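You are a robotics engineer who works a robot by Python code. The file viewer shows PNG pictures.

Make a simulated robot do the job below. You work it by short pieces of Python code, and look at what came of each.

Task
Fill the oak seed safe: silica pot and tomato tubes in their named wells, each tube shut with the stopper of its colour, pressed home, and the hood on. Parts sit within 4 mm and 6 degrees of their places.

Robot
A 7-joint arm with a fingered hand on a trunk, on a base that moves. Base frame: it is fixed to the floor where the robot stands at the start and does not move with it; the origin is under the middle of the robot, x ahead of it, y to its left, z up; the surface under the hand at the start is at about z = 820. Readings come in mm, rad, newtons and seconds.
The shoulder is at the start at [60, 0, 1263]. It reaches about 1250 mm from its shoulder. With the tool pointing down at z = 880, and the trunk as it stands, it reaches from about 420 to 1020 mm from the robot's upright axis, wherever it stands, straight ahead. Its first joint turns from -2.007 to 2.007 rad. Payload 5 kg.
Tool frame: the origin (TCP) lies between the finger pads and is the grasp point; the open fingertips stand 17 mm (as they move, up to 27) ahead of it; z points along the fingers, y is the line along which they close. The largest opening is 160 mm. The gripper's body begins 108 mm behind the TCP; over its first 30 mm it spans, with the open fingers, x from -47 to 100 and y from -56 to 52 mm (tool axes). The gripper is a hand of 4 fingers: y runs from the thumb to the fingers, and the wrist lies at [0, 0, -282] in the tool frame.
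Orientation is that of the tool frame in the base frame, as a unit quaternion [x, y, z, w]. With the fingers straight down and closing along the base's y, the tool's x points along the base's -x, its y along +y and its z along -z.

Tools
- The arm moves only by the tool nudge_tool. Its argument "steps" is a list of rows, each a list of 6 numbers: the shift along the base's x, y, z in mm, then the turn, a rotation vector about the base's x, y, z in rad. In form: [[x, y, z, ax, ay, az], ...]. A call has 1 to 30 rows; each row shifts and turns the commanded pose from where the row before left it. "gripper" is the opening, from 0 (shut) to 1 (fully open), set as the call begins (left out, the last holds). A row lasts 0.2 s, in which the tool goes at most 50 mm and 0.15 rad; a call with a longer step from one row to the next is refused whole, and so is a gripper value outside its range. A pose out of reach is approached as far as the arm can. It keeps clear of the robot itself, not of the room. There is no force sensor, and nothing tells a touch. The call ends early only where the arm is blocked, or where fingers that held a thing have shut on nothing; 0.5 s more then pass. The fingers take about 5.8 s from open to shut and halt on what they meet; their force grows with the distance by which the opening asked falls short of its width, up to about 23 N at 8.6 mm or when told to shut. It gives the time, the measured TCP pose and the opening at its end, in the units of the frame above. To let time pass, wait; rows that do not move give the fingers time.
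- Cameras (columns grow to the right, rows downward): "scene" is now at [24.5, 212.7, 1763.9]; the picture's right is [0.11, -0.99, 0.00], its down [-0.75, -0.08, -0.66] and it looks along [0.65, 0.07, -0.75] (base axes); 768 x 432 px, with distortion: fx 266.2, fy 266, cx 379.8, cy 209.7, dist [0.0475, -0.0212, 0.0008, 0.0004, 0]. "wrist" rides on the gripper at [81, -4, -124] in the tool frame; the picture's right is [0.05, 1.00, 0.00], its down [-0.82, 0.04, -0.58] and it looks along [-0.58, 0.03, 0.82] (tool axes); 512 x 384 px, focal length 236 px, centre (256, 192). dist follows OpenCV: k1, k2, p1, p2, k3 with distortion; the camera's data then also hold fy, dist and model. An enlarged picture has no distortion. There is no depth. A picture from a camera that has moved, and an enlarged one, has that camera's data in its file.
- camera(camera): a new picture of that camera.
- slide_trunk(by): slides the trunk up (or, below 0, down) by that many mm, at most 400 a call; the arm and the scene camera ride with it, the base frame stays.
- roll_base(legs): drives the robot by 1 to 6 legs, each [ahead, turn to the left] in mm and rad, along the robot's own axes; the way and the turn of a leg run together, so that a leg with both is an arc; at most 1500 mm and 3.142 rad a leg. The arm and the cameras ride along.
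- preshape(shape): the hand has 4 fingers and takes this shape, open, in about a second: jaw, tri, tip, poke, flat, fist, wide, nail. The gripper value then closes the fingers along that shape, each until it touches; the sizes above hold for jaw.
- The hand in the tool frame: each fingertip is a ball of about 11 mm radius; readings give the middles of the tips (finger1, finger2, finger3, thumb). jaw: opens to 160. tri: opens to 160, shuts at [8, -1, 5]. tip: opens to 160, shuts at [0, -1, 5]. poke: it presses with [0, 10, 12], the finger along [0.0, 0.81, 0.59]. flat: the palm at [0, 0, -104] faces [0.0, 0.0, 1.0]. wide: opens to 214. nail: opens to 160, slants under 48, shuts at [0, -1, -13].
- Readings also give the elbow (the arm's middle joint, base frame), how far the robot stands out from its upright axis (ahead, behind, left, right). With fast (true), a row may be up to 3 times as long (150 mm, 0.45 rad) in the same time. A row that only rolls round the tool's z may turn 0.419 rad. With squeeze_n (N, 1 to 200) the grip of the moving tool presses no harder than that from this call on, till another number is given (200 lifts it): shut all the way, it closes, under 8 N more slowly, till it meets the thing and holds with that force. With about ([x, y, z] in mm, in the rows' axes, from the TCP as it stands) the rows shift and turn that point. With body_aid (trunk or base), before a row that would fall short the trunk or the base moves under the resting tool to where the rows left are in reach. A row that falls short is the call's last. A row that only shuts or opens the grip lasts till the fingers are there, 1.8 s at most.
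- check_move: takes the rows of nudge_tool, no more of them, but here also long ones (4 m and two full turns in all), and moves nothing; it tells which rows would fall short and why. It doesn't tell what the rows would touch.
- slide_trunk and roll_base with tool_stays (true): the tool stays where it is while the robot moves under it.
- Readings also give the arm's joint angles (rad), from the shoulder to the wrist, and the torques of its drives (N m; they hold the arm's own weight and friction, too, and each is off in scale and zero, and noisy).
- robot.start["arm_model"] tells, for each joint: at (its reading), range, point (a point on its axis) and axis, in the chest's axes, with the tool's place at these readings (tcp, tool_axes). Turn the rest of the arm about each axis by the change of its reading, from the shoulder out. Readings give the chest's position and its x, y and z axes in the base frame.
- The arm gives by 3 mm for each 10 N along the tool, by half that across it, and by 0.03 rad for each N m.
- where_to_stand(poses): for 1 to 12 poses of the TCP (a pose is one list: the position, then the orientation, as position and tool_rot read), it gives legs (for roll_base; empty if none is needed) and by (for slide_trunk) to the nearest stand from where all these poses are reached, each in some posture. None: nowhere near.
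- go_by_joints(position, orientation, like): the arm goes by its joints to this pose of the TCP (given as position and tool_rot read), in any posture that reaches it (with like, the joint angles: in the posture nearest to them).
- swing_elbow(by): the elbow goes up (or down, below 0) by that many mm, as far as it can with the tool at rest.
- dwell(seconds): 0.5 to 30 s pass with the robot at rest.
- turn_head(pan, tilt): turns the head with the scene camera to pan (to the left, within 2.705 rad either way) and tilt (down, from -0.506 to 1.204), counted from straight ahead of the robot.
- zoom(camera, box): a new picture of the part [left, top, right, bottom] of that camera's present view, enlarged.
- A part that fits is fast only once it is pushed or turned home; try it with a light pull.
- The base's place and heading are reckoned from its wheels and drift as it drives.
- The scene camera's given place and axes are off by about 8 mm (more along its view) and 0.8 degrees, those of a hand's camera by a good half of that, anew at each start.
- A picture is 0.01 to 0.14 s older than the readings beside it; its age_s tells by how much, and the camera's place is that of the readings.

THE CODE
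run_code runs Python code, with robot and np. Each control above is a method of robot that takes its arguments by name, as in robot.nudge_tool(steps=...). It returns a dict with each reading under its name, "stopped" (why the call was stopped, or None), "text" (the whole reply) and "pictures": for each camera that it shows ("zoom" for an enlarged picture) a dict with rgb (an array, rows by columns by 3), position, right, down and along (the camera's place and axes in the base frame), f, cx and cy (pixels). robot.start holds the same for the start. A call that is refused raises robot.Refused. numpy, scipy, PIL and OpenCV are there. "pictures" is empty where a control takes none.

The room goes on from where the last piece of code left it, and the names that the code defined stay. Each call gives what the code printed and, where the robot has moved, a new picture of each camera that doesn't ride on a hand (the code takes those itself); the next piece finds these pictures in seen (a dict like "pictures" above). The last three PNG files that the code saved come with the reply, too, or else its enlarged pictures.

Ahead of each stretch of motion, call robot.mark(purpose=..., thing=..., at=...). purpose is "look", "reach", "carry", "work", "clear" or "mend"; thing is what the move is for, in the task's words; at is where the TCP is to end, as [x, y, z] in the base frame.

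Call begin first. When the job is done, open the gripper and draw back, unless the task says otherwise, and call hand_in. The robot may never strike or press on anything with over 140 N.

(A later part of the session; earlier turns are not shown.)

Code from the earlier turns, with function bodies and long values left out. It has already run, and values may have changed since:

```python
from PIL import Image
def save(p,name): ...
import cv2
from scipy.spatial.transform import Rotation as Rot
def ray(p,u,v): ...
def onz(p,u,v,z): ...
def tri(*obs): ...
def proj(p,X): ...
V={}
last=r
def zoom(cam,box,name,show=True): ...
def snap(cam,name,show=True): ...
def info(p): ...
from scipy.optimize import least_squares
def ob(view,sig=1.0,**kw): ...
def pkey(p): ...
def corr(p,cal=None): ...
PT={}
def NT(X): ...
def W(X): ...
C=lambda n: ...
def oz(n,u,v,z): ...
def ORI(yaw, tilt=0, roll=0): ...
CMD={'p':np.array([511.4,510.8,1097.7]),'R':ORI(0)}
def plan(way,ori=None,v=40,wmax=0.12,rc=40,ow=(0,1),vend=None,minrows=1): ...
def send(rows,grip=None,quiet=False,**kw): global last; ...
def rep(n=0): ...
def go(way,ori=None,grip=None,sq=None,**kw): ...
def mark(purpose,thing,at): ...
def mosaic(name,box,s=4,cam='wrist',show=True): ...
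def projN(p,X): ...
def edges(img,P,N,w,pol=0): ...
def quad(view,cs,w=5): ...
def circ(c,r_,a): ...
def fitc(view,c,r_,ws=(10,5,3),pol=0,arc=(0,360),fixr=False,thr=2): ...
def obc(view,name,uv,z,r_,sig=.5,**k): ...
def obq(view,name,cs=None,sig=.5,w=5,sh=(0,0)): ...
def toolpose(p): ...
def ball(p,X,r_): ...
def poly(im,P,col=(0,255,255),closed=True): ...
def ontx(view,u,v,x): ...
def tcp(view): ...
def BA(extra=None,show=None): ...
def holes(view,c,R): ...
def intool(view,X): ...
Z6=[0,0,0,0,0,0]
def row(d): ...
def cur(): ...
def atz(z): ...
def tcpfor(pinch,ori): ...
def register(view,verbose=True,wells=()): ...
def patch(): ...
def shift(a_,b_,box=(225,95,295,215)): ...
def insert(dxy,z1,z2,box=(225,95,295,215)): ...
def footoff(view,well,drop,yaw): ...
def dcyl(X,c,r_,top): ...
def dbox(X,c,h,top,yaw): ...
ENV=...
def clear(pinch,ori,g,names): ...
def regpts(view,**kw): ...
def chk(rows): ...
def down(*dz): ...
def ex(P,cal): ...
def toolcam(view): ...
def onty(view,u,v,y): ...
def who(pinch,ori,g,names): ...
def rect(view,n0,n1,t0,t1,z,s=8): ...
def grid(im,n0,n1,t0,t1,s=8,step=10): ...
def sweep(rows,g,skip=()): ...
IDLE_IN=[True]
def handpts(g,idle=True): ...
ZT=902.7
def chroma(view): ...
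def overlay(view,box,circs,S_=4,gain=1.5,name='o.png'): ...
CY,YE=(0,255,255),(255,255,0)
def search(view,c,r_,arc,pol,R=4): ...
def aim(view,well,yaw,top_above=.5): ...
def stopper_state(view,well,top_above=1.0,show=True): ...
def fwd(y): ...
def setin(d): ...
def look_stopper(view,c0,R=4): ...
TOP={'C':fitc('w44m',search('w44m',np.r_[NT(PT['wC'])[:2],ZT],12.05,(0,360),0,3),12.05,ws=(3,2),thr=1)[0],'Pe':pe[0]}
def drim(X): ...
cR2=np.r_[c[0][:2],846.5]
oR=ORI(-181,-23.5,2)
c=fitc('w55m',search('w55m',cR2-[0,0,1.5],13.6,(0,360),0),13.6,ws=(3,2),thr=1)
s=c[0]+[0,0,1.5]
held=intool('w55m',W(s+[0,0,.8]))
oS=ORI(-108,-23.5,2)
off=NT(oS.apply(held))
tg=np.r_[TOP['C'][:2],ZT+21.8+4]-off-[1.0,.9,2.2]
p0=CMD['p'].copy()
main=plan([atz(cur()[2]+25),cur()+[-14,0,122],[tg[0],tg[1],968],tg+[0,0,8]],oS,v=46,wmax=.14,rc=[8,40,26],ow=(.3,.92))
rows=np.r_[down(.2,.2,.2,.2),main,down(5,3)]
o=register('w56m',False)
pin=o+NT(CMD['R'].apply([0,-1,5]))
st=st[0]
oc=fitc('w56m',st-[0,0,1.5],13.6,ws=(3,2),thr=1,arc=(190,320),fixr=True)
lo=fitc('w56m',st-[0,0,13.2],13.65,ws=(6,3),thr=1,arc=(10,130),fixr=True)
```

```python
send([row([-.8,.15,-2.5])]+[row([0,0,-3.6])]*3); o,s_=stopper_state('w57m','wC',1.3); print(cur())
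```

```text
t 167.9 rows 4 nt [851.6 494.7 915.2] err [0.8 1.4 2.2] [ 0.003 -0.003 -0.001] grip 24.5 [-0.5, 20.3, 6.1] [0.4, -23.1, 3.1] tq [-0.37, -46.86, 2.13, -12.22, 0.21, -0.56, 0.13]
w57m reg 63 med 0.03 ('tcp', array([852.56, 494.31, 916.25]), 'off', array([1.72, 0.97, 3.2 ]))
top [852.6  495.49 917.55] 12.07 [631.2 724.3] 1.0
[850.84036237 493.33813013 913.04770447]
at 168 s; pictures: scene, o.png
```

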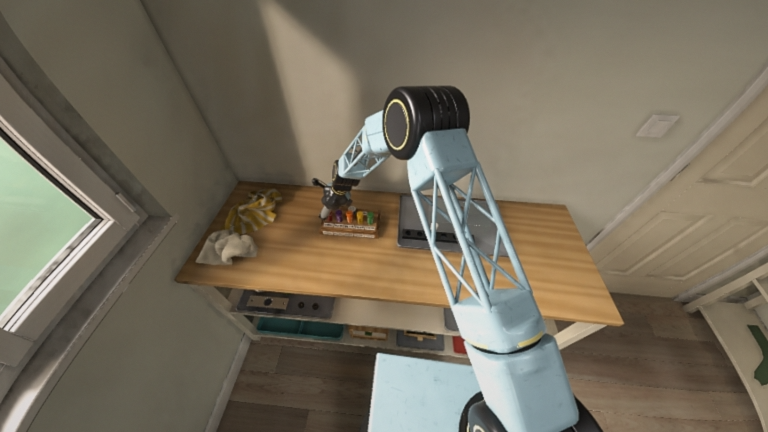

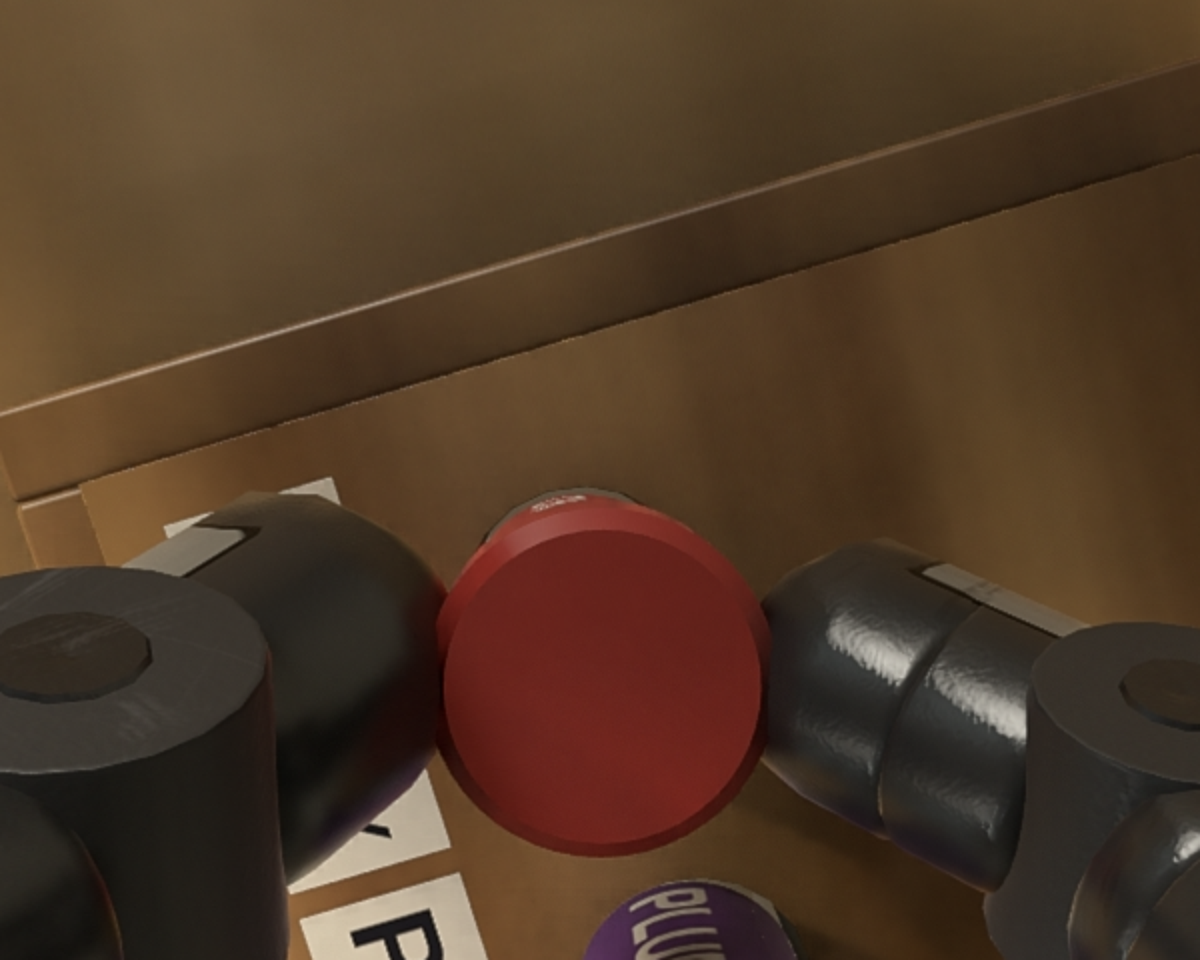

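```python
mark('work','red stopper',atz(902))
zoom('scene',[290,175,418,247],'s57',False)
send(down(0,3,3,3,2,0,-5,-5,-4,-1.5),grip=0,squeeze_n=20)
stopper_state('w58m','wC',1.3); zoom('scene',[290,175,418,247],'s58',False)
Image.fromarray(np.hstack([V[v_]['rgb'][190:300,200:330] for v_ in('s57','s58')])).resize((1820,770),Image.BICUBIC).save('o2.png')
```

```text
t 170.4 rows 10 nt [852.7 494.5 919.9] err [1.9 1.2 2.4] [ 0.003 -0.003 -0.001] grip 24.5 [0.0, 20.7, 5.3] [0.4, -21.7, 3.6] tq [0.22, -46.75, 2.12, -14.02, 0.18, -0.43, 0.19]
w58m reg 66 med 0.02 ('tcp', array([852.45, 493.96, 920.75]), 'off', array([1.61, 0.62, 3.2 ]))
top [852.94 494.74 922.05] 12.11 [634.7 725.8] 1.0
at 170 s; pictures: scene, o.png, o2.png
```

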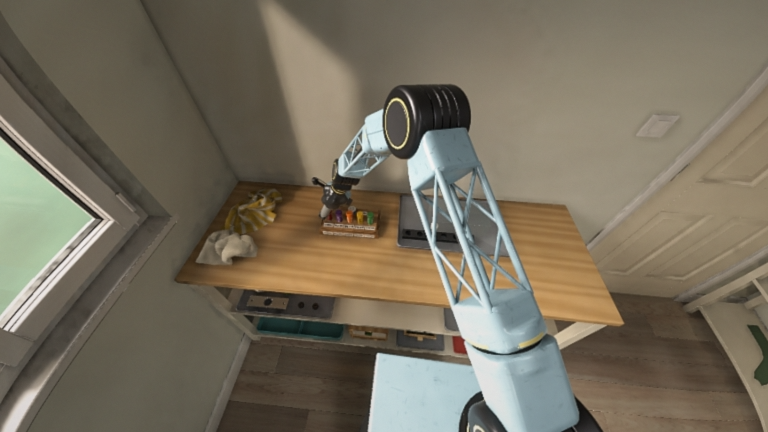

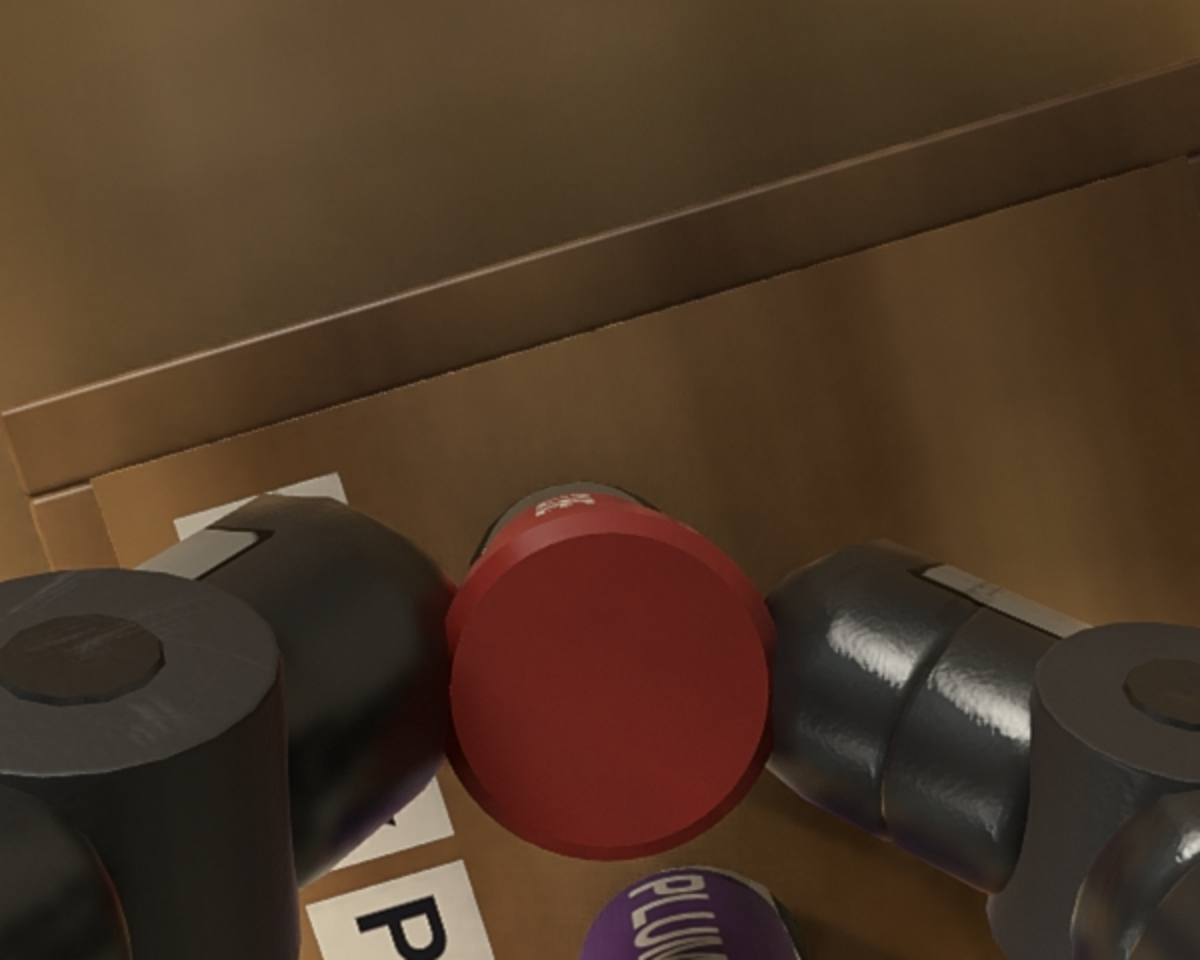

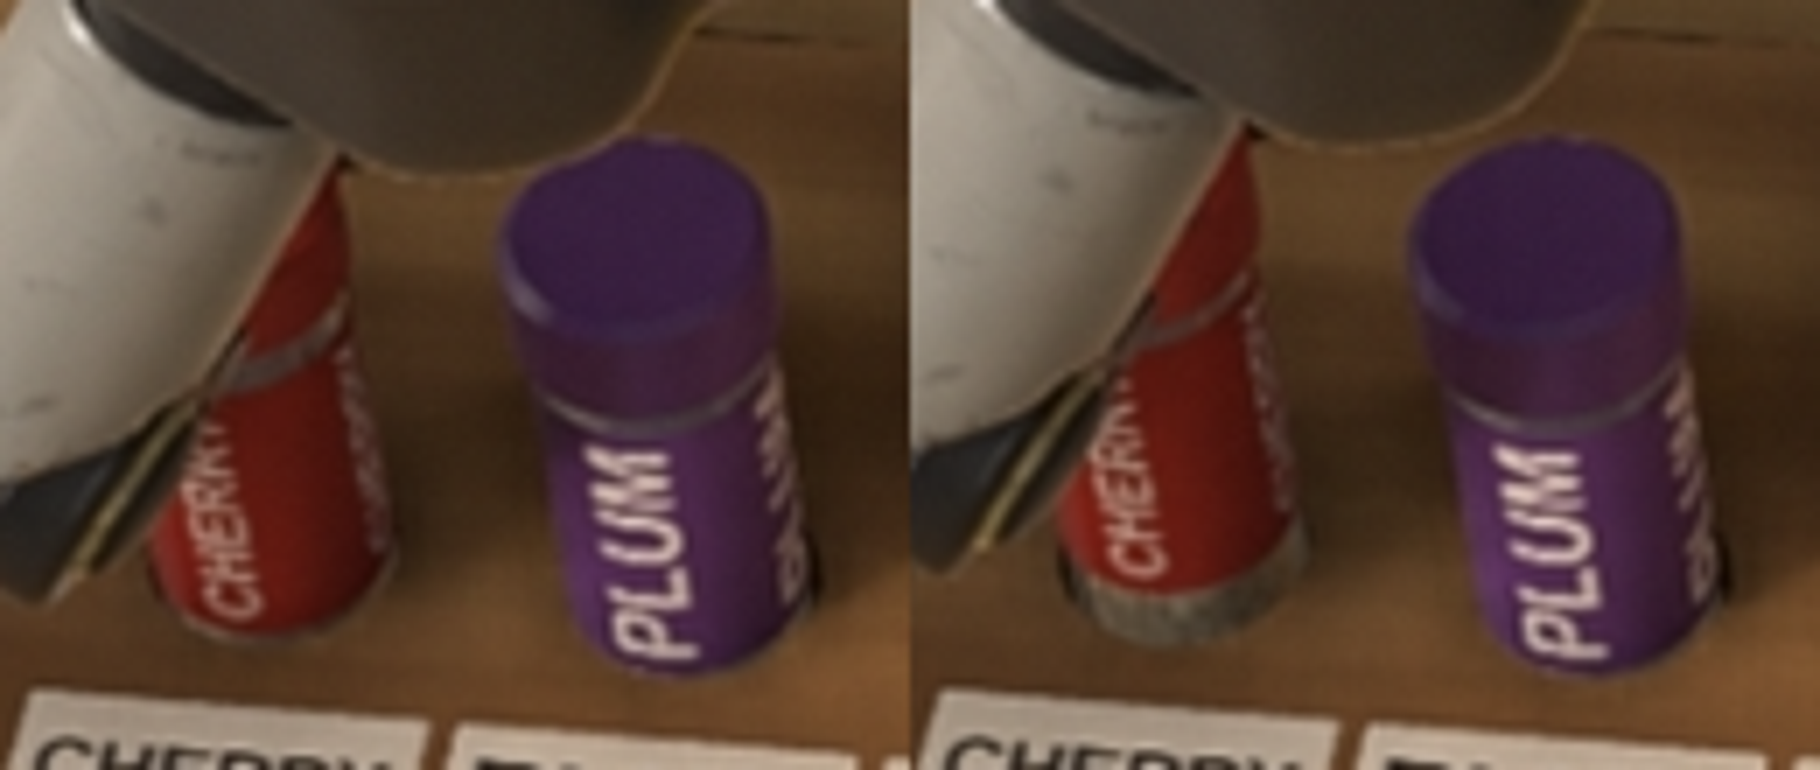

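```python
for v_ in('w14m','w38m','w44m','w25m','w11m'): register(v_,False)
zb=PT['wB'][2]
print('block FL',oz('w56m',503,621,zb),oz('w44m',241,262,zb),oz('w25m',911,440,zb))
print('block BL',oz('w56m',1028,466,zb),oz('w25m',413,575,zb),oz('w11m',717,979,zb))
print('block FR',oz('w14m',801,337,zb),oz('w38m',823,315,zb)); print('block BR',oz('w14m',279,565,zb),oz('w38m',271,540,zb))
def tr(*o): X,e=tri(*[(C(v_),u,v) for v_,u,v in o]); return NT(X).round(1),e
print('ledge FL',tr(('w56m',460,590),('w44m',186,210),('w25m',963,422),('w11m',1119,733)))
print('ledge FR',tr(('w14m',826,252),('w38m',856,212),('w49m',546,923)))
print('knob top',tr(('w16m',984,931),('w20m',647,1025),('s16',426,142),('w17m',535,936)))
for v_,a1,a2 in(('w16m',(937,838),(1036,840)),('w20m',(601,915),(719,920))): print('knob base',oz(v_,*a1,900.7),oz(v_,*a2,900.7))
zoom('scene',[390,185,518,257],'s58t');
```

```text
block FL [805.6 520.8 860.9] [805.4 521.1 860.9] [805.4 521.6 860.9]
block BL [925.6 523.6 860.9] [925.  523.8 860.9] [927.5 524.7 860.9]
block FR [810.3 291.6 860.9] [810.3 291.5 860.9]
block BR [930.3 294.  860.9] [930.3 294.  860.9]
ledge FL (array([796. , 530.4, 850.9]), [0.4, 0.5, 0.7, 0.5])
ledge FR (array([801.1, 281.2, 850.1]), [0.2, 0.3, 0.6])
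knob top (array([925.9, -52.8, 925.9]), [0.3, 0.5, 2.0, 2.5])
knob base [933.4 -64.1 900.7] [920.9 -41.7 900.7]
knob base [935.2 -64.5 900.7] [923.4 -40.4 900.7]
at 170 s; pictures: s58t.png
```

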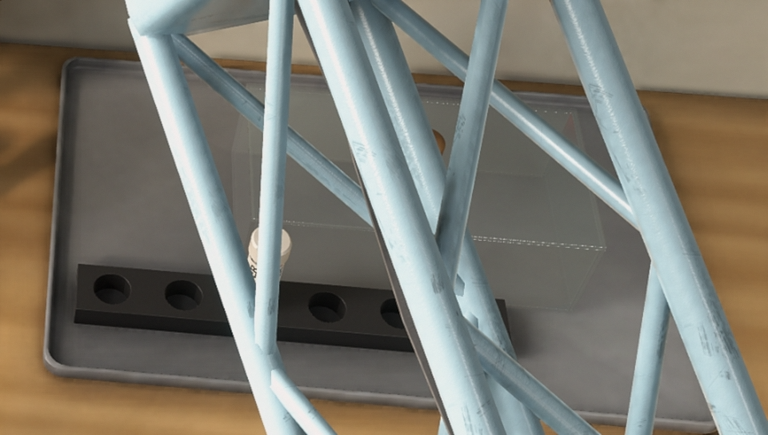

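```python
ENV['wC']=lambda X:dcyl(X,NT(PT['wC']),14.5,916.5); ENV['knob']=lambda X:dcyl(X,[928.5,-52.2],13,926)
mark('work','red stopper',atz(911)); send(down(3.8,2.8))
mark('clear','red stopper',atz(950)); send([Z6],grip=40)
oH=ORI(-95,0,2); tg=tcpfor([928.5,-52.2,943],oH)-[.3,1,1.7]
mark('reach','hood',tg-[0,0,25])
rows=plan([atz(975),[tg[0],tg[1],975],tg],oH,v=45,rc=[30,30],ow=(.1,.9)); assert sweep(rows,40,['wC'])>6
send(chk(rows)); print(last['joint angles'])
mosaic('w59m',[0,0,512,384],4); tcp('w59m'); zoom('scene',[290,175,418,247],'s59');
```

```text
t 171.3 rows 2 nt [851.2 494.7 912.9] err [0.4 1.3 2. ] [ 0.003 -0.003 -0.001] grip 24.5 [0.0, 20.7, 5.3] [0.4, -21.7, 3.6] tq [0.35, -45.84, 2.13, -11.29, 0.27, -0.09, 0.09]
t 173.0 rows 1 nt [851.1 494.6 913.2] err [0.3 1.3 2.3] [ 0.003 -0.003 -0.001] grip 41.0 [0.1, 31.1, 6.0] [0.1, -33.1, 4.2] tq [0.18, -47.11, 2.42, -13.42, 0.32, -0.27, 0.07]
{'knob': (11.3, 16), 'sil': (21.3, 0), 'wPl': (18.6, 0)}
t 176.8 rows 17 nt [928.1 -50.5 948.1] err [-1.5  2.8  1.8] [0.005 0.003 0.002] grip 41.0 [0.1, 31.1, 6.0] [0.1, -33.1, 4.2] tq [-0.37, -45.86, -0.81, -13.17, 0.04, -0.07, 0.23]
[0.08, 0.869, 0.028, 1.566, -0.028, 0.675, 0.047]
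w59m tcp [928.6 -52.5 949. ] err [-0.9  0.8  2.6] [0.0042 0.0033 0.0015]
at 177 s; pictures: scene, s59.png
```

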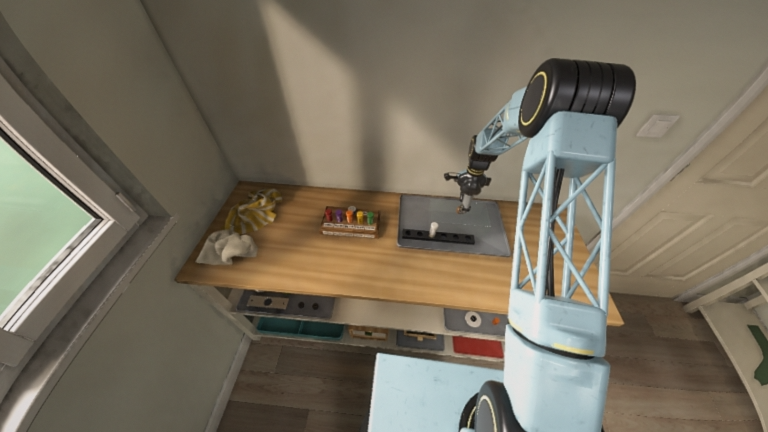

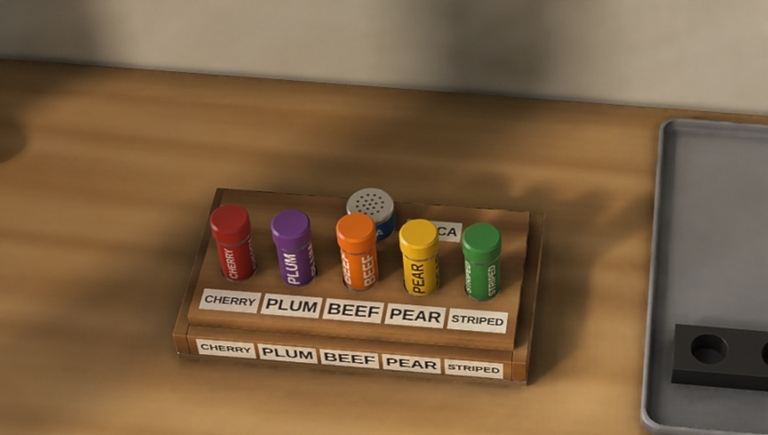

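View /workdir/runs/start0/w59m.png

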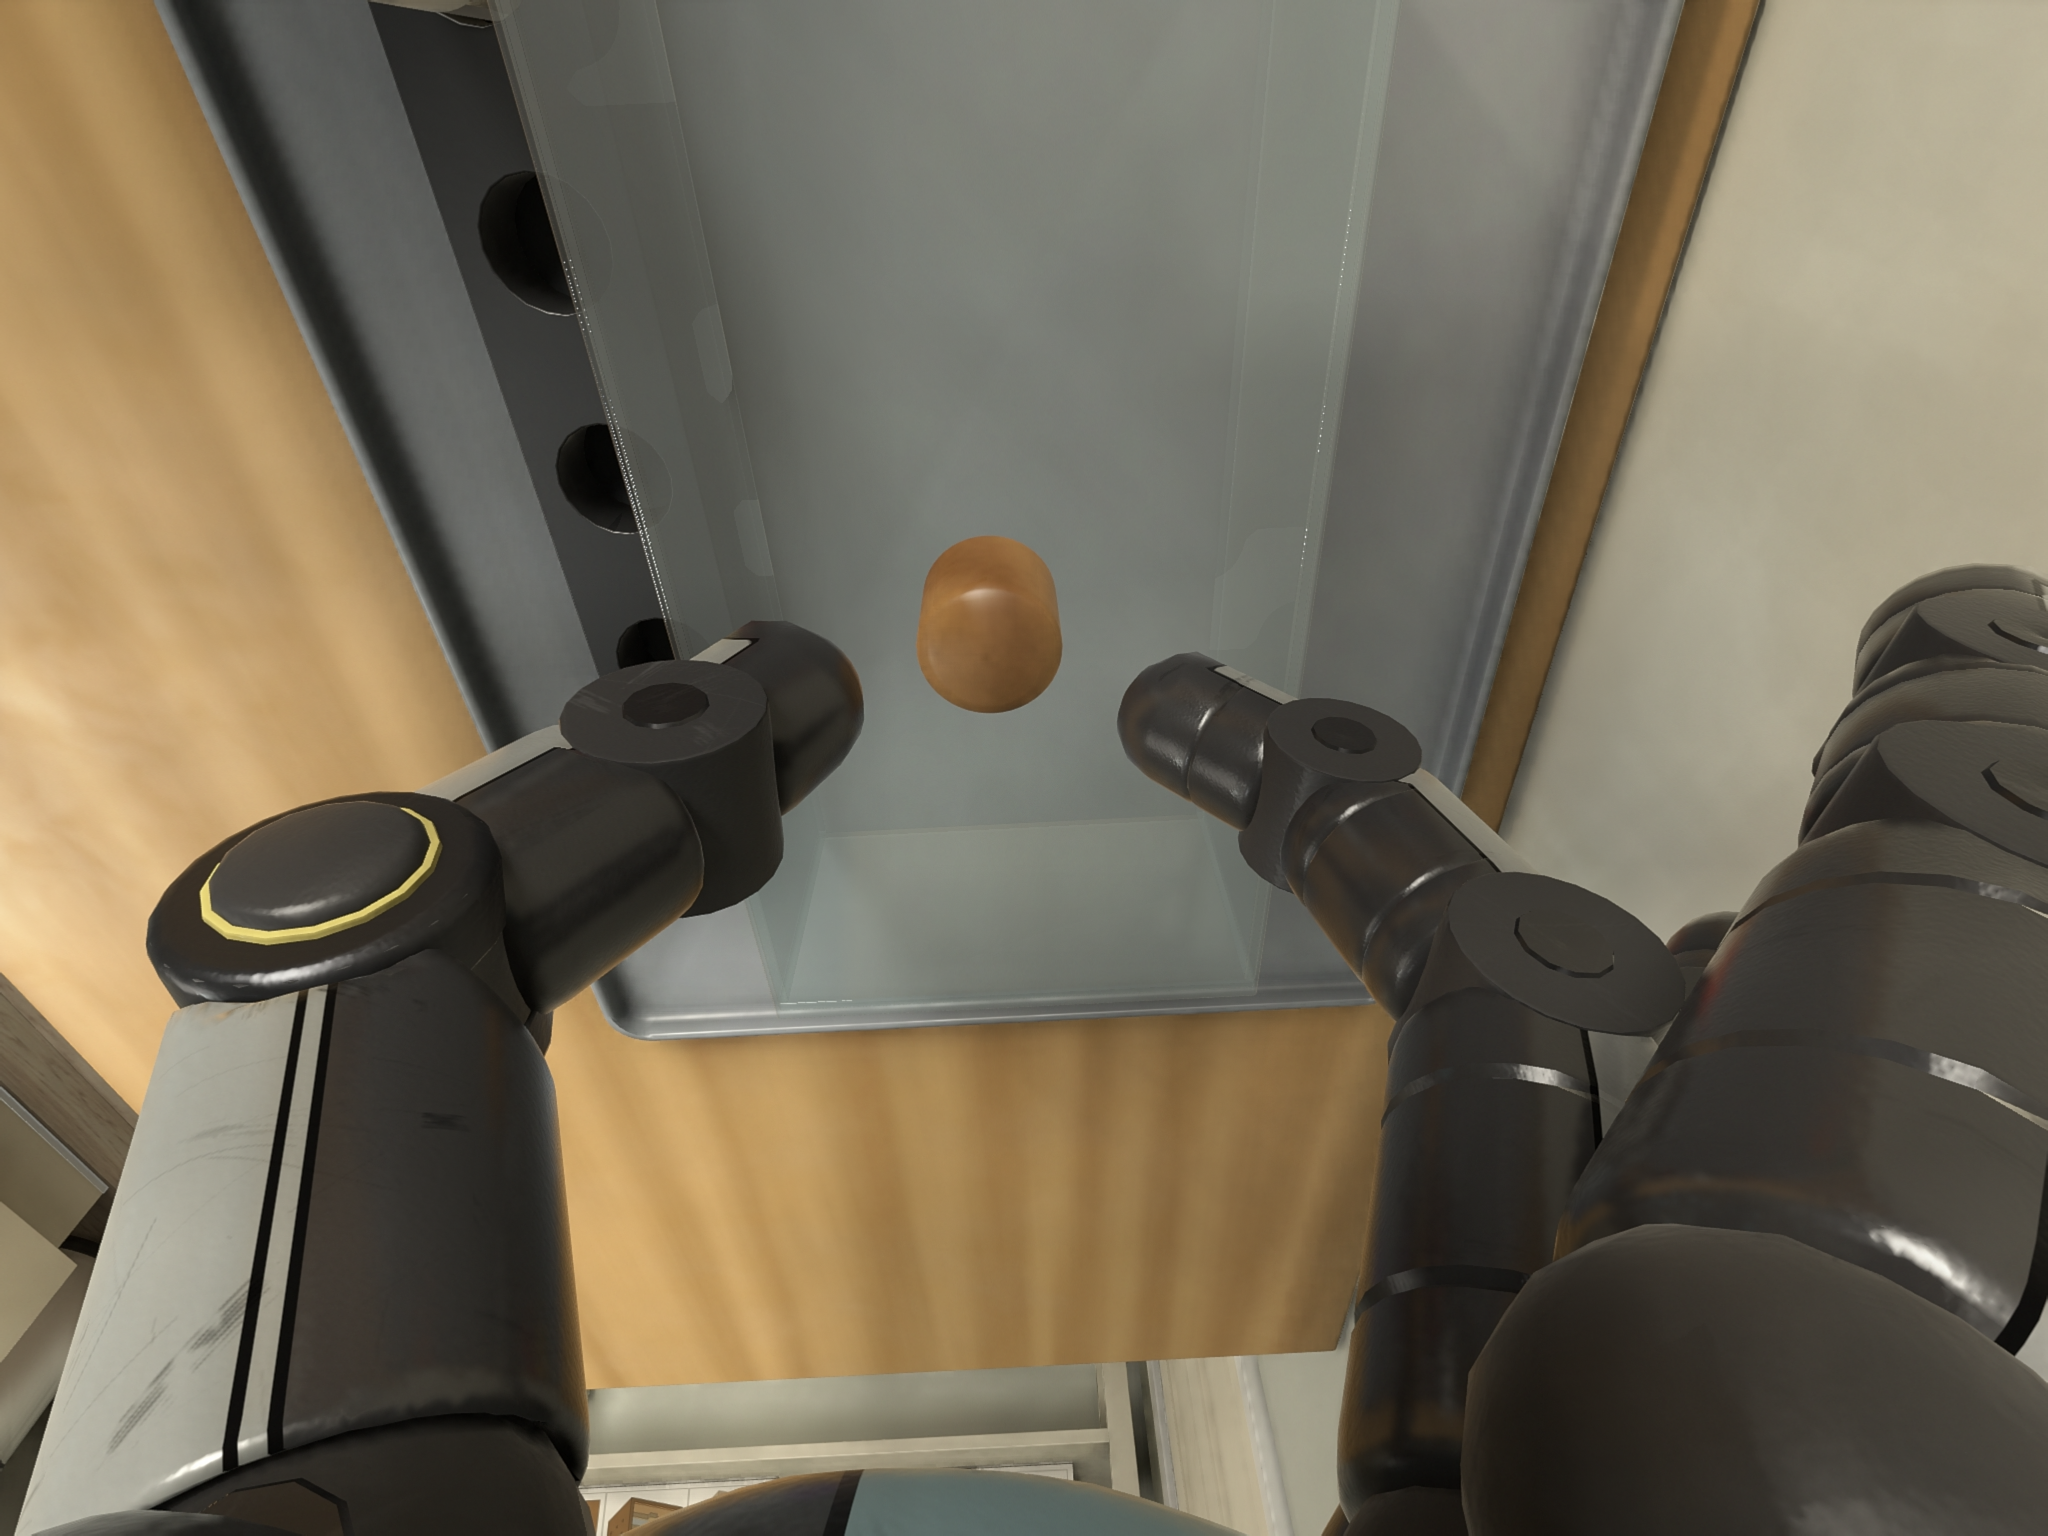

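```python
kb=fitc('w59m',search('w59m',[928.5,-52.2,900.7],13,(10,160),0),13,arc=(5,165),ws=(4,2)); print('base',kb)
for z in(920,922,924,926): print(z,fitc('w59m',NT(onz(C('w59m'),990,655,z)),13,arc=(185,345),ws=(6,3))[:2])
print([oz('w59m',*uv,900.7).tolist() for uv in[(488,0),(672,650),(778,1015),(1256,994),(1400,0)]])
print('inner bottom',[oz('w59m',*uv,824.6).tolist() for uv in[(658,0),(828,834),(1202,819),(1266,0)]])
o=NT(toolpose(V['w59m'])[0]); offs=o-cur(); print(offs)
```

```text
base (array([928.07085322, -53.00024061, 900.7       ]), np.float64(12.991199625643937), array([989.20084008, 598.84859381]), 1.0)
920 (array([927.96990787, -54.28162691, 920.        ]), np.float64(12.931010250027203))
922 (array([928.01803363, -53.22125377, 922.        ]), np.float64(12.75767015847757))
924 (array([928.07480452, -52.16228823, 924.        ]), np.float64(12.583012841273518))
926 (array([928.11767446, -51.10439068, 926.        ]), np.float64(12.405612655138121))
[[862.8, 39.8, 900.7], [864.0, -61.7, 900.7], [866.0, -171.7, 900.7], [994.3, -171.0, 900.7], [990.5, 36.9, 900.7]]
inner bottom [[865.8, 45.0, 824.6], [868.9, -171.4, 824.6], [993.8, -171.1, 824.6], [989.1, 42.2, 824.6]]
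[-0.91826168  0.83198529  2.61512226]
at 177 s; pictures: none, as the robot has not moved
```

```python
tg=tcpfor([928.05,-52.9,917.8],oH)+NT(oH.apply([0,-.7,0]))-[-.9,.9,2.2]
mark('reach','hood',tg); go([tg],v=10)
mosaic('w60m',[60,0,460,300],4); tcp('w60m')
kb=fitc('w60m',search('w60m',[928.5,-52.2,900.7],13,(10,160),0),13,arc=(5,165),ws=(4,2)); o=NT(toolpose(V['w60m'])[0]); print(kb,'pinch',o+NT(oH.apply([0,-.8,5])))
```

```text
t 177.9 rows 4 nt [928.  -52.5 921.5] err [-1.6  1.3  0.9] [ 0.004  0.005 -0.001] grip 41.0 [0.1, 31.1, 6.0] [0.1, -33.1, 4.2] tq [0.85, -46.15, -0.53, -13.27, 0.16, -0.03, 0.19]
w60m tcp [927.5 -52.5 924.2] err [-2.1  1.3  3.5] [0.0045 0.0057 0.0013]
(array([926.43557598, -52.76696018, 900.7       ]), np.float64(13.136182694431207), array([746.71027247, 658.53728854]), 1.0) pinch [926.84528382 -52.4914979  919.12601966]
at 178 s; pictures: scene, w60m.png
```

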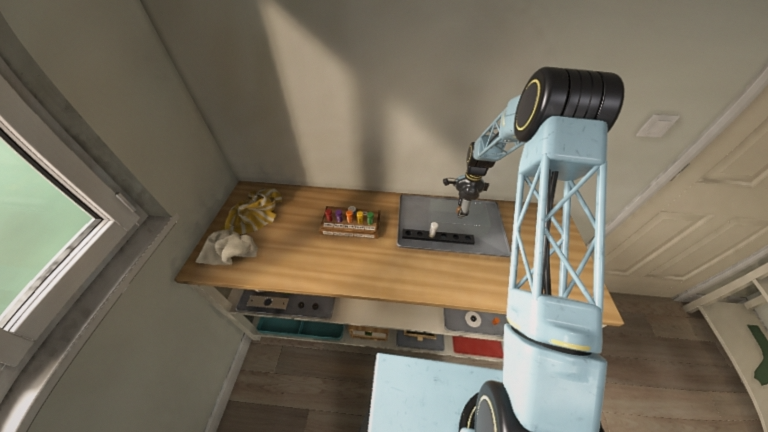

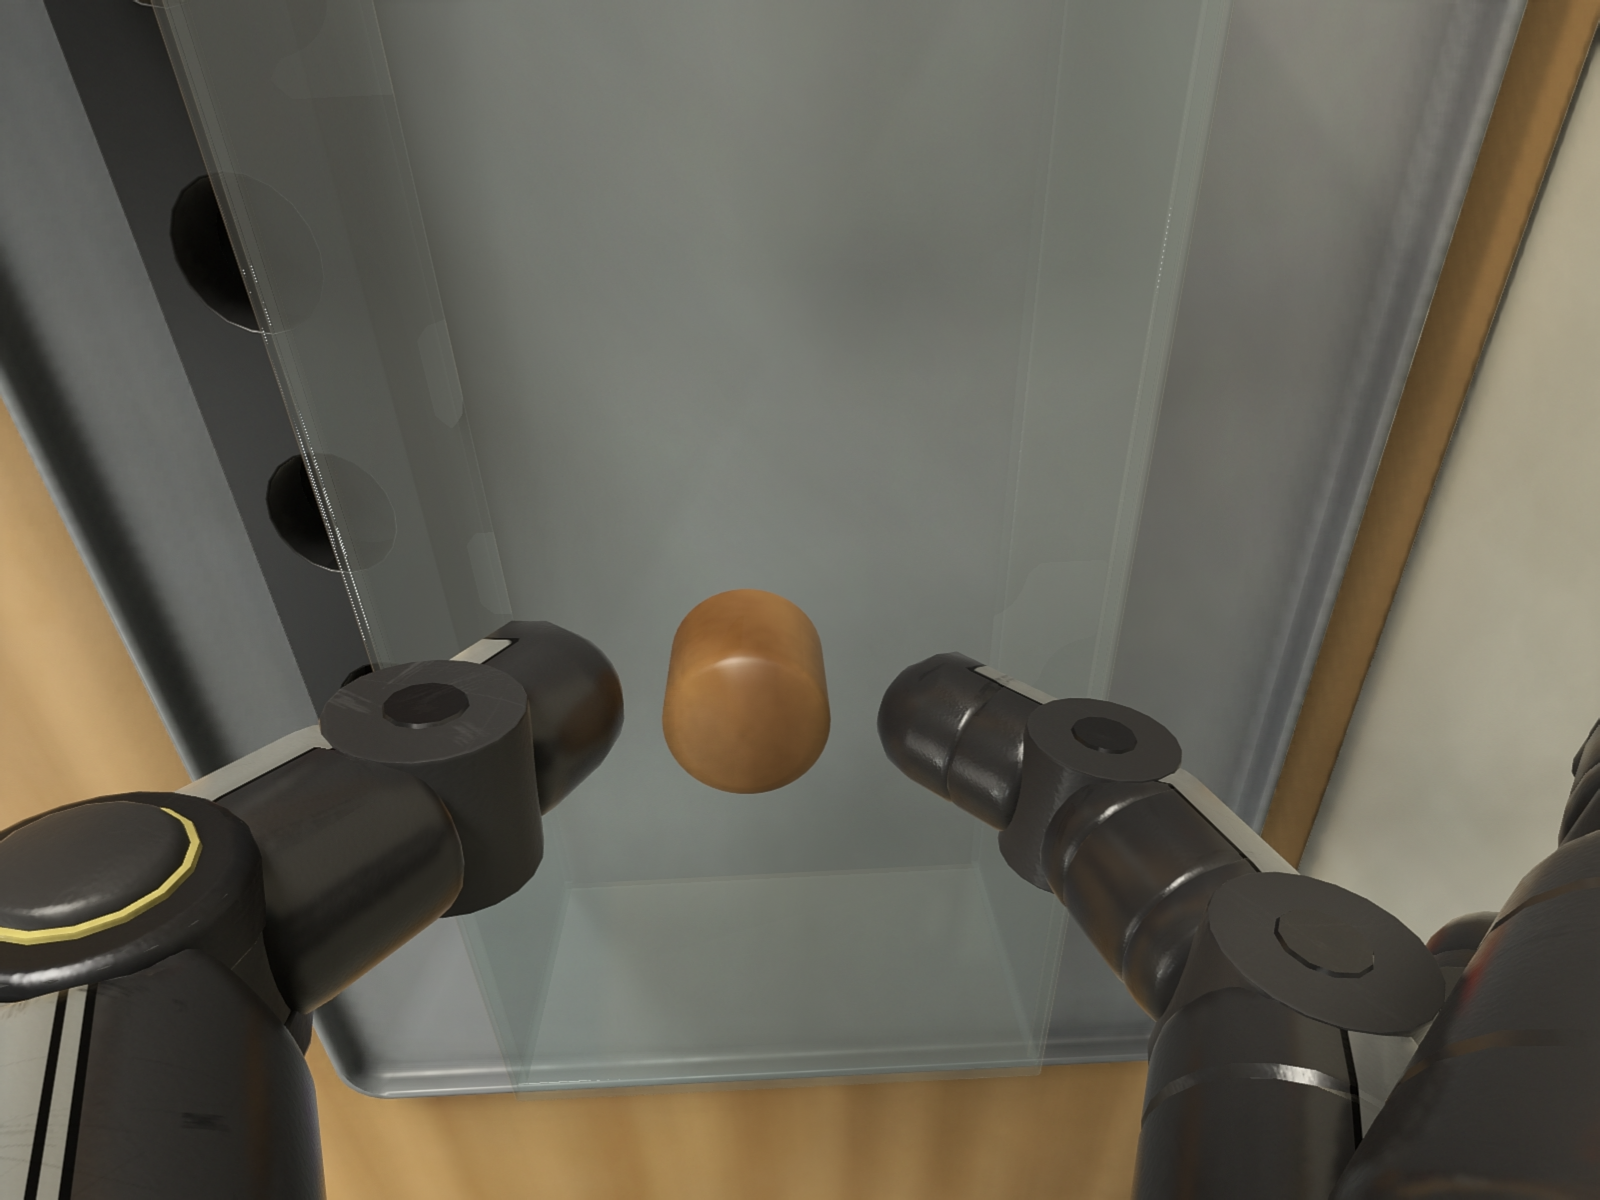

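```python
send([Z6],grip=0,squeeze_n=22); assert 19<last['gripper_width']<26
mosaic('w61m',[60,0,460,300],4,show=False)
tg=tcpfor([867.9,407.6,1020],oH)+NT(oH.apply([0,-.7,0]))-[1.1,.8,0]
mark('carry','hood',[tg[0],tg[1],947])
p0=CMD['p'].copy(); CMD['p']=p0+[0,0,4]; main=plan([atz(1046),[tg[0],tg[1],1046],tg],v=32,rc=[24,20]); CMD['p']=p0
send(chk(np.r_[down(-4),main]))
mosaic('w62m',[60,0,460,300],4); register('w62m'); zoom('scene',[280,165,424,246],'s62');
```

```text
t 179.7 rows 1 nt [928.1 -52.5 921.3] err [-1.5  1.3  0.7] [ 0.004  0.005 -0.001] grip 21.5 [0.2, 20.6, 5.7] [-0.7, -22.0, 4.6] tq [-0.13, -46.9, -0.49, -13.55, 0.02, 0.03, 0.06]
t 185.1 rows 22 nt [ 866.3  406.5 1026. ] err [-1.1 -0.3  1. ] [ 0.004  0.005 -0.001] grip 20.9 [0.1, 21.8, 6.0] [-0.7, -22.0, 4.6] tq [1.1, -49.55, -0.57, -16.44, 0.07, -0.09, 0.05]
w62m reg 171 med 0.03 ('tcp', array([ 867.1 ,  407.16, 1027.85]), 'off', array([-0.33,  0.42,  2.83]))
at 185 s; pictures: scene, w62m.png, s62.png
```

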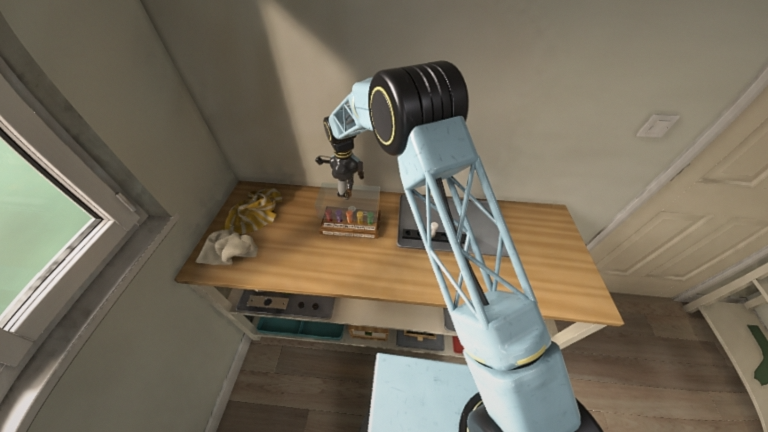

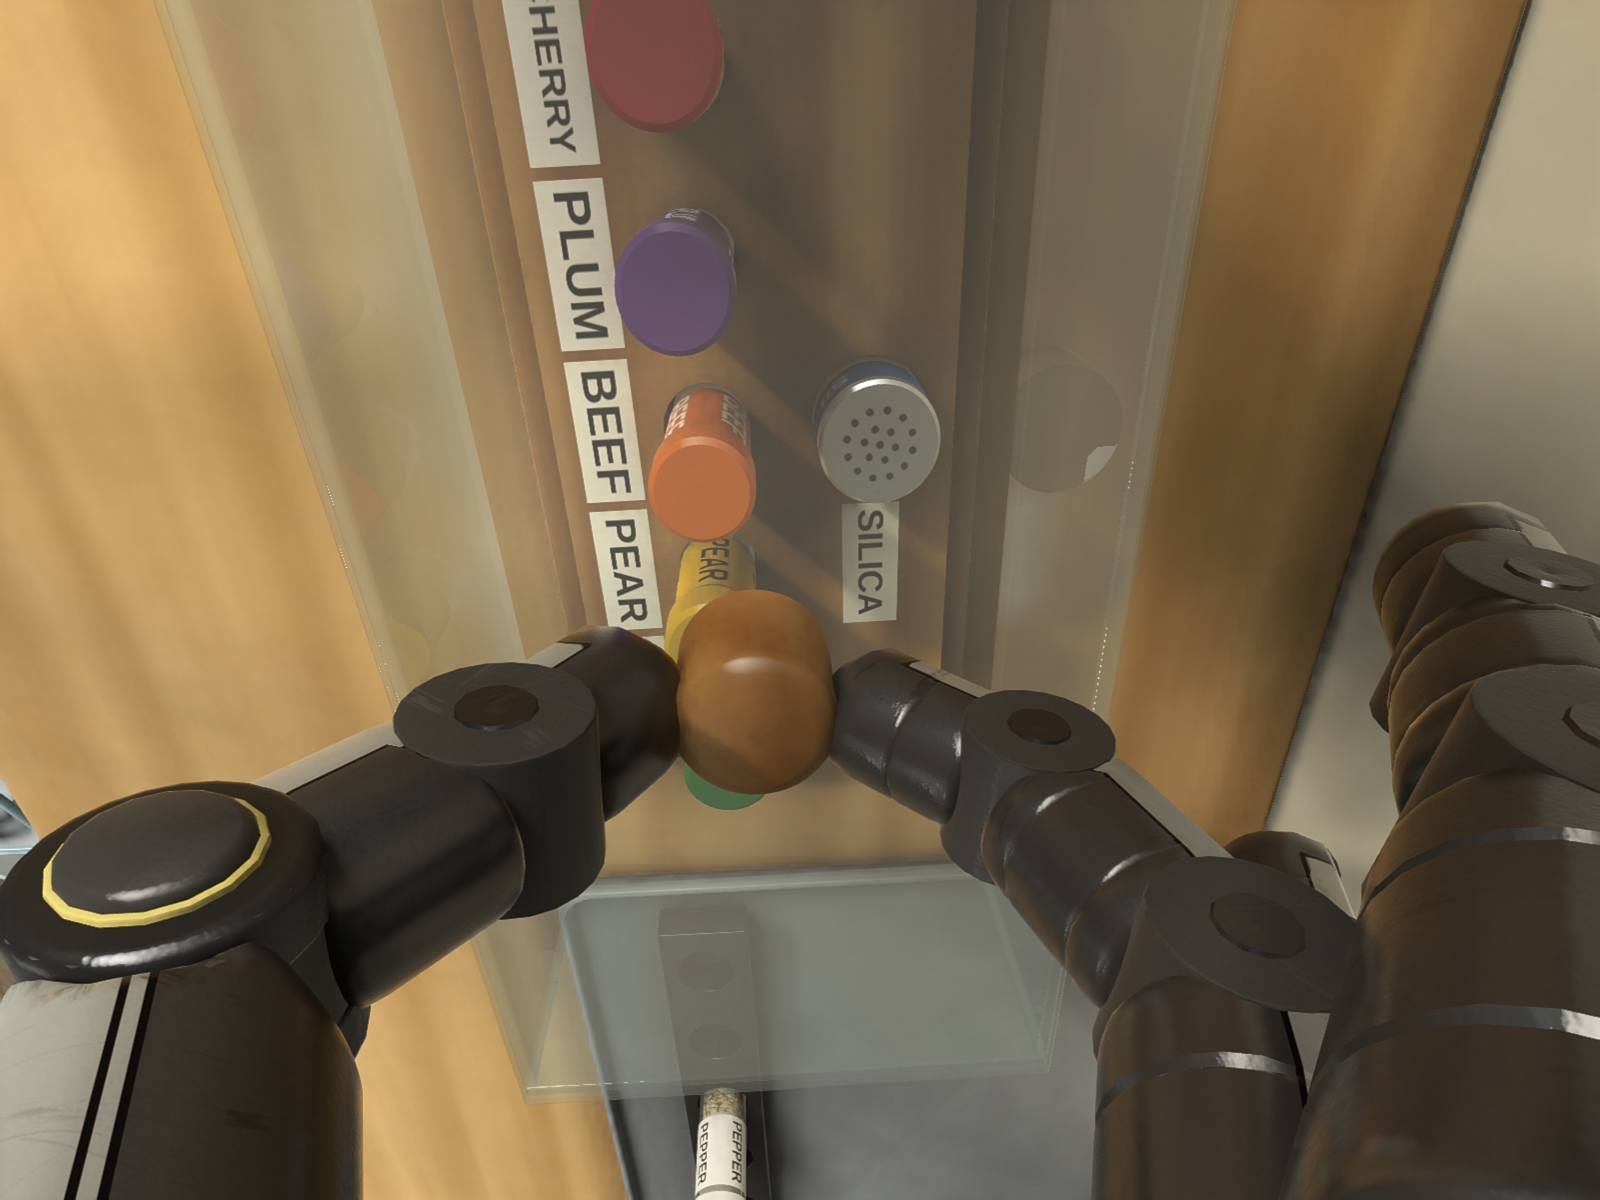

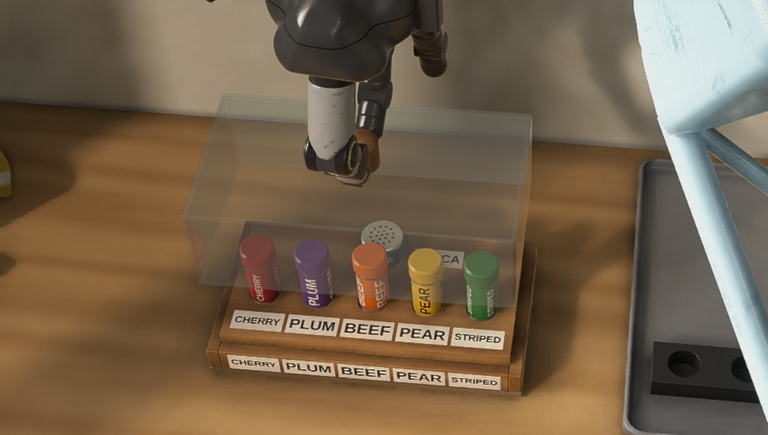

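```python
register('s62')
HL={'tf':([-64.4,-119.3,76],[-64.4,119.3,76]),'tb':([64.4,-119.3,76],[64.4,119.3,76]),'tr':([-64.4,-119.3,76],[64.4,-119.3,76]),'tl':([-64.4,119.3,76],[64.4,119.3,76]),
    'bf':([-61.4,-116.3,0],[-61.4,116.3,0]),'bb':([61.4,-116.3,0],[61.4,116.3,0]),'br':([-61.4,-116.3,0],[61.4,-116.3,0]),'of':([-64.4,-119.3,0],[-64.4,119.3,0])}
def hw(x,P): return W(Rot.from_rotvec(x[3:]).apply(P)+x[:3])
def hoodfit(obs,x0,knob=None):
    Cs={v_:C(v_) for v_,_,_ in obs}
    def res(x):
        r_=[]
        for v_,l,uv in obs:
            A_,B_=projN(Cs[v_],hw(x,np.array(HL[l],float))); d_=(B_-A_)/np.linalg.norm(B_-A_); e=np.array(uv)-A_; r_.append((d_[0]*e[1]-d_[1]*e[0])/(1.5 if v_[0]=='w' else 1))
        if knob is not None: r_+=list((proj(Cs[knob[0]],hw(x,[0,0,76.]))-knob[1])/.7)
        return np.array(r_)
    s=least_squares(res,x0,x_scale=[1,1,1,.01,.01,.01],loss='soft_l1'); print('hood',s.x[:3].round(2),s.x[3:].round(4),'res',np.abs(s.fun).mean().round(2),np.abs(s.fun).max().round(1)); return s.x
def hood_overlay(view,x,name):
    p=C(view); im=p['rgb'].copy()
    for l,(A_,B_) in HL.items():
        for q_ in projN(p,hw(x,np.linspace(A_,B_,25))): cv2.circle(im,tuple(np.round(q_*16).astype(int)),16,(0,255,255),-1,cv2.LINE_AA,4)
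    Image.fromarray(im).save(name)
kb=fitc('w62m',NT(onz(C('w62m'),753,660,1006)),13,arc=(30,140),ws=(6,3),fixr=True); print(kb)
ob_=[('w62m','tf',(165,0)),('w62m','tf',(395,715)),('w62m','tf',(524,1104)),('w62m','tr',(524,1104)),('w62m','tr',(1050,1071)),('w62m','tb',(1050,1071)),('w62m','tb',(1237,0)),('w62m','tb',(1113,735)),('w62m','bf',(380,0)),('w62m','bf',(526,655)),('w62m','bb',(1049,0)),('w62m','bb',(993,690)),
 ('s62','tb',(222,94)),('s62','tl',(222,94)),('s62','tb',(533,114)),('s62','tr',(533,114)),('s62','tl',(182,215)),('s62','tf',(182,215)),('s62','of',(199,283)),('s62','of',(517,306))]
x=hoodfit(ob_,np.array([867,407,930,0,0,.02]),('w62m',kb[2])); hood_overlay('w62m',x,'o.png')
```

```text
s62 reg 204 med 0.02 
(array([ 867.37831669,  407.65240761, 1006.        ]), 13, array([753.68545466, 659.05963885]), 1.0)
hood [867.48 406.29 928.86] [-0.01    0.0019  0.0221] res 1.21 3.6
at 185 s; pictures: o.png
```

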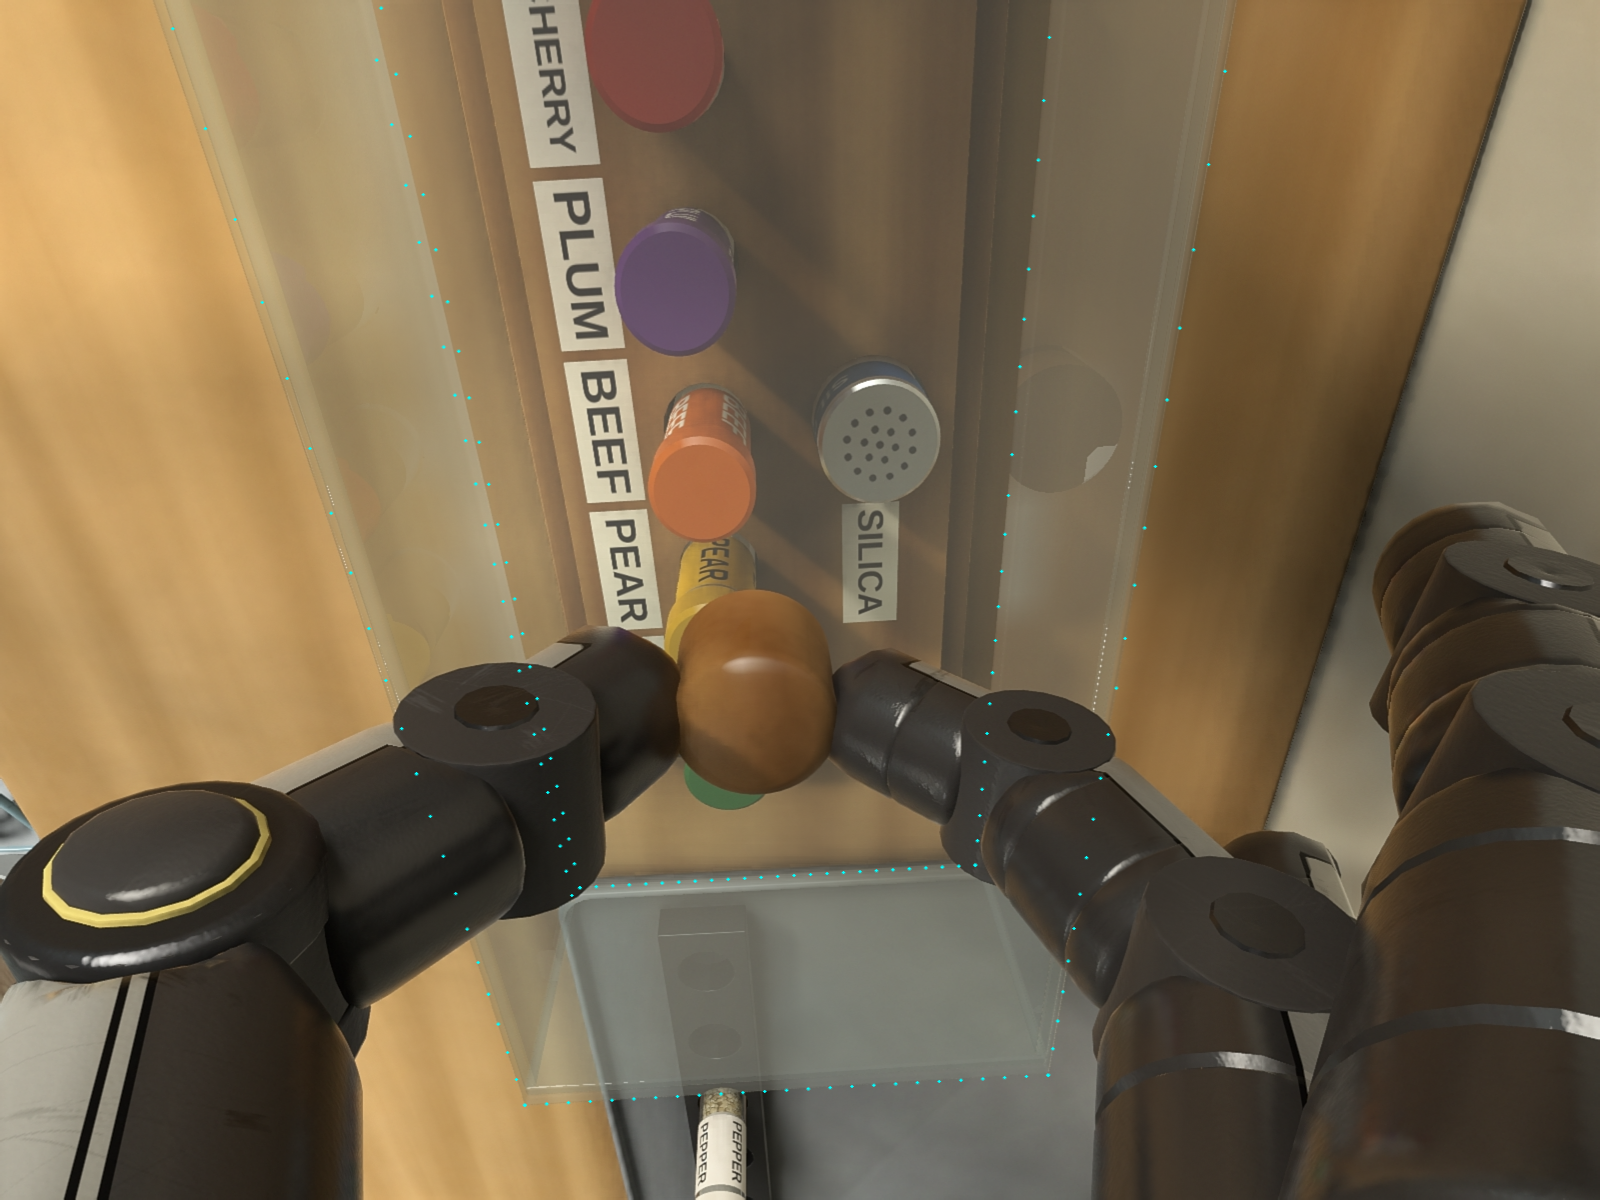

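```python
go([cur()+[.4,1.0,-64.5]],Rot.from_rotvec(W([.005,0,0]))*CMD['R'],v=18)
mosaic('w63m',[60,0,460,300],4); o=register('w63m'); zoom('scene',[290,175,418,247],'s63'); register('s63');
```

```text
t 186.8 rows 6 nt [867.  408.3 962.5] err [-0.8  0.6  2. ] [-0.001  0.005 -0.001] grip 20.9 [0.1, 21.8, 6.0] [-0.7, -22.0, 4.6] tq [-0.02, -50.55, -0.85, -14.95, 0.07, -0.12, 0.0]
w63m reg 120 med 0.23 ('tcp', array([867.57, 407.74, 963.33]), 'off', array([-0.25, -0.  ,  2.81]))
s63 reg 204 med 0.02
at 187 s; pictures: scene, w63m.png, s63.png
```

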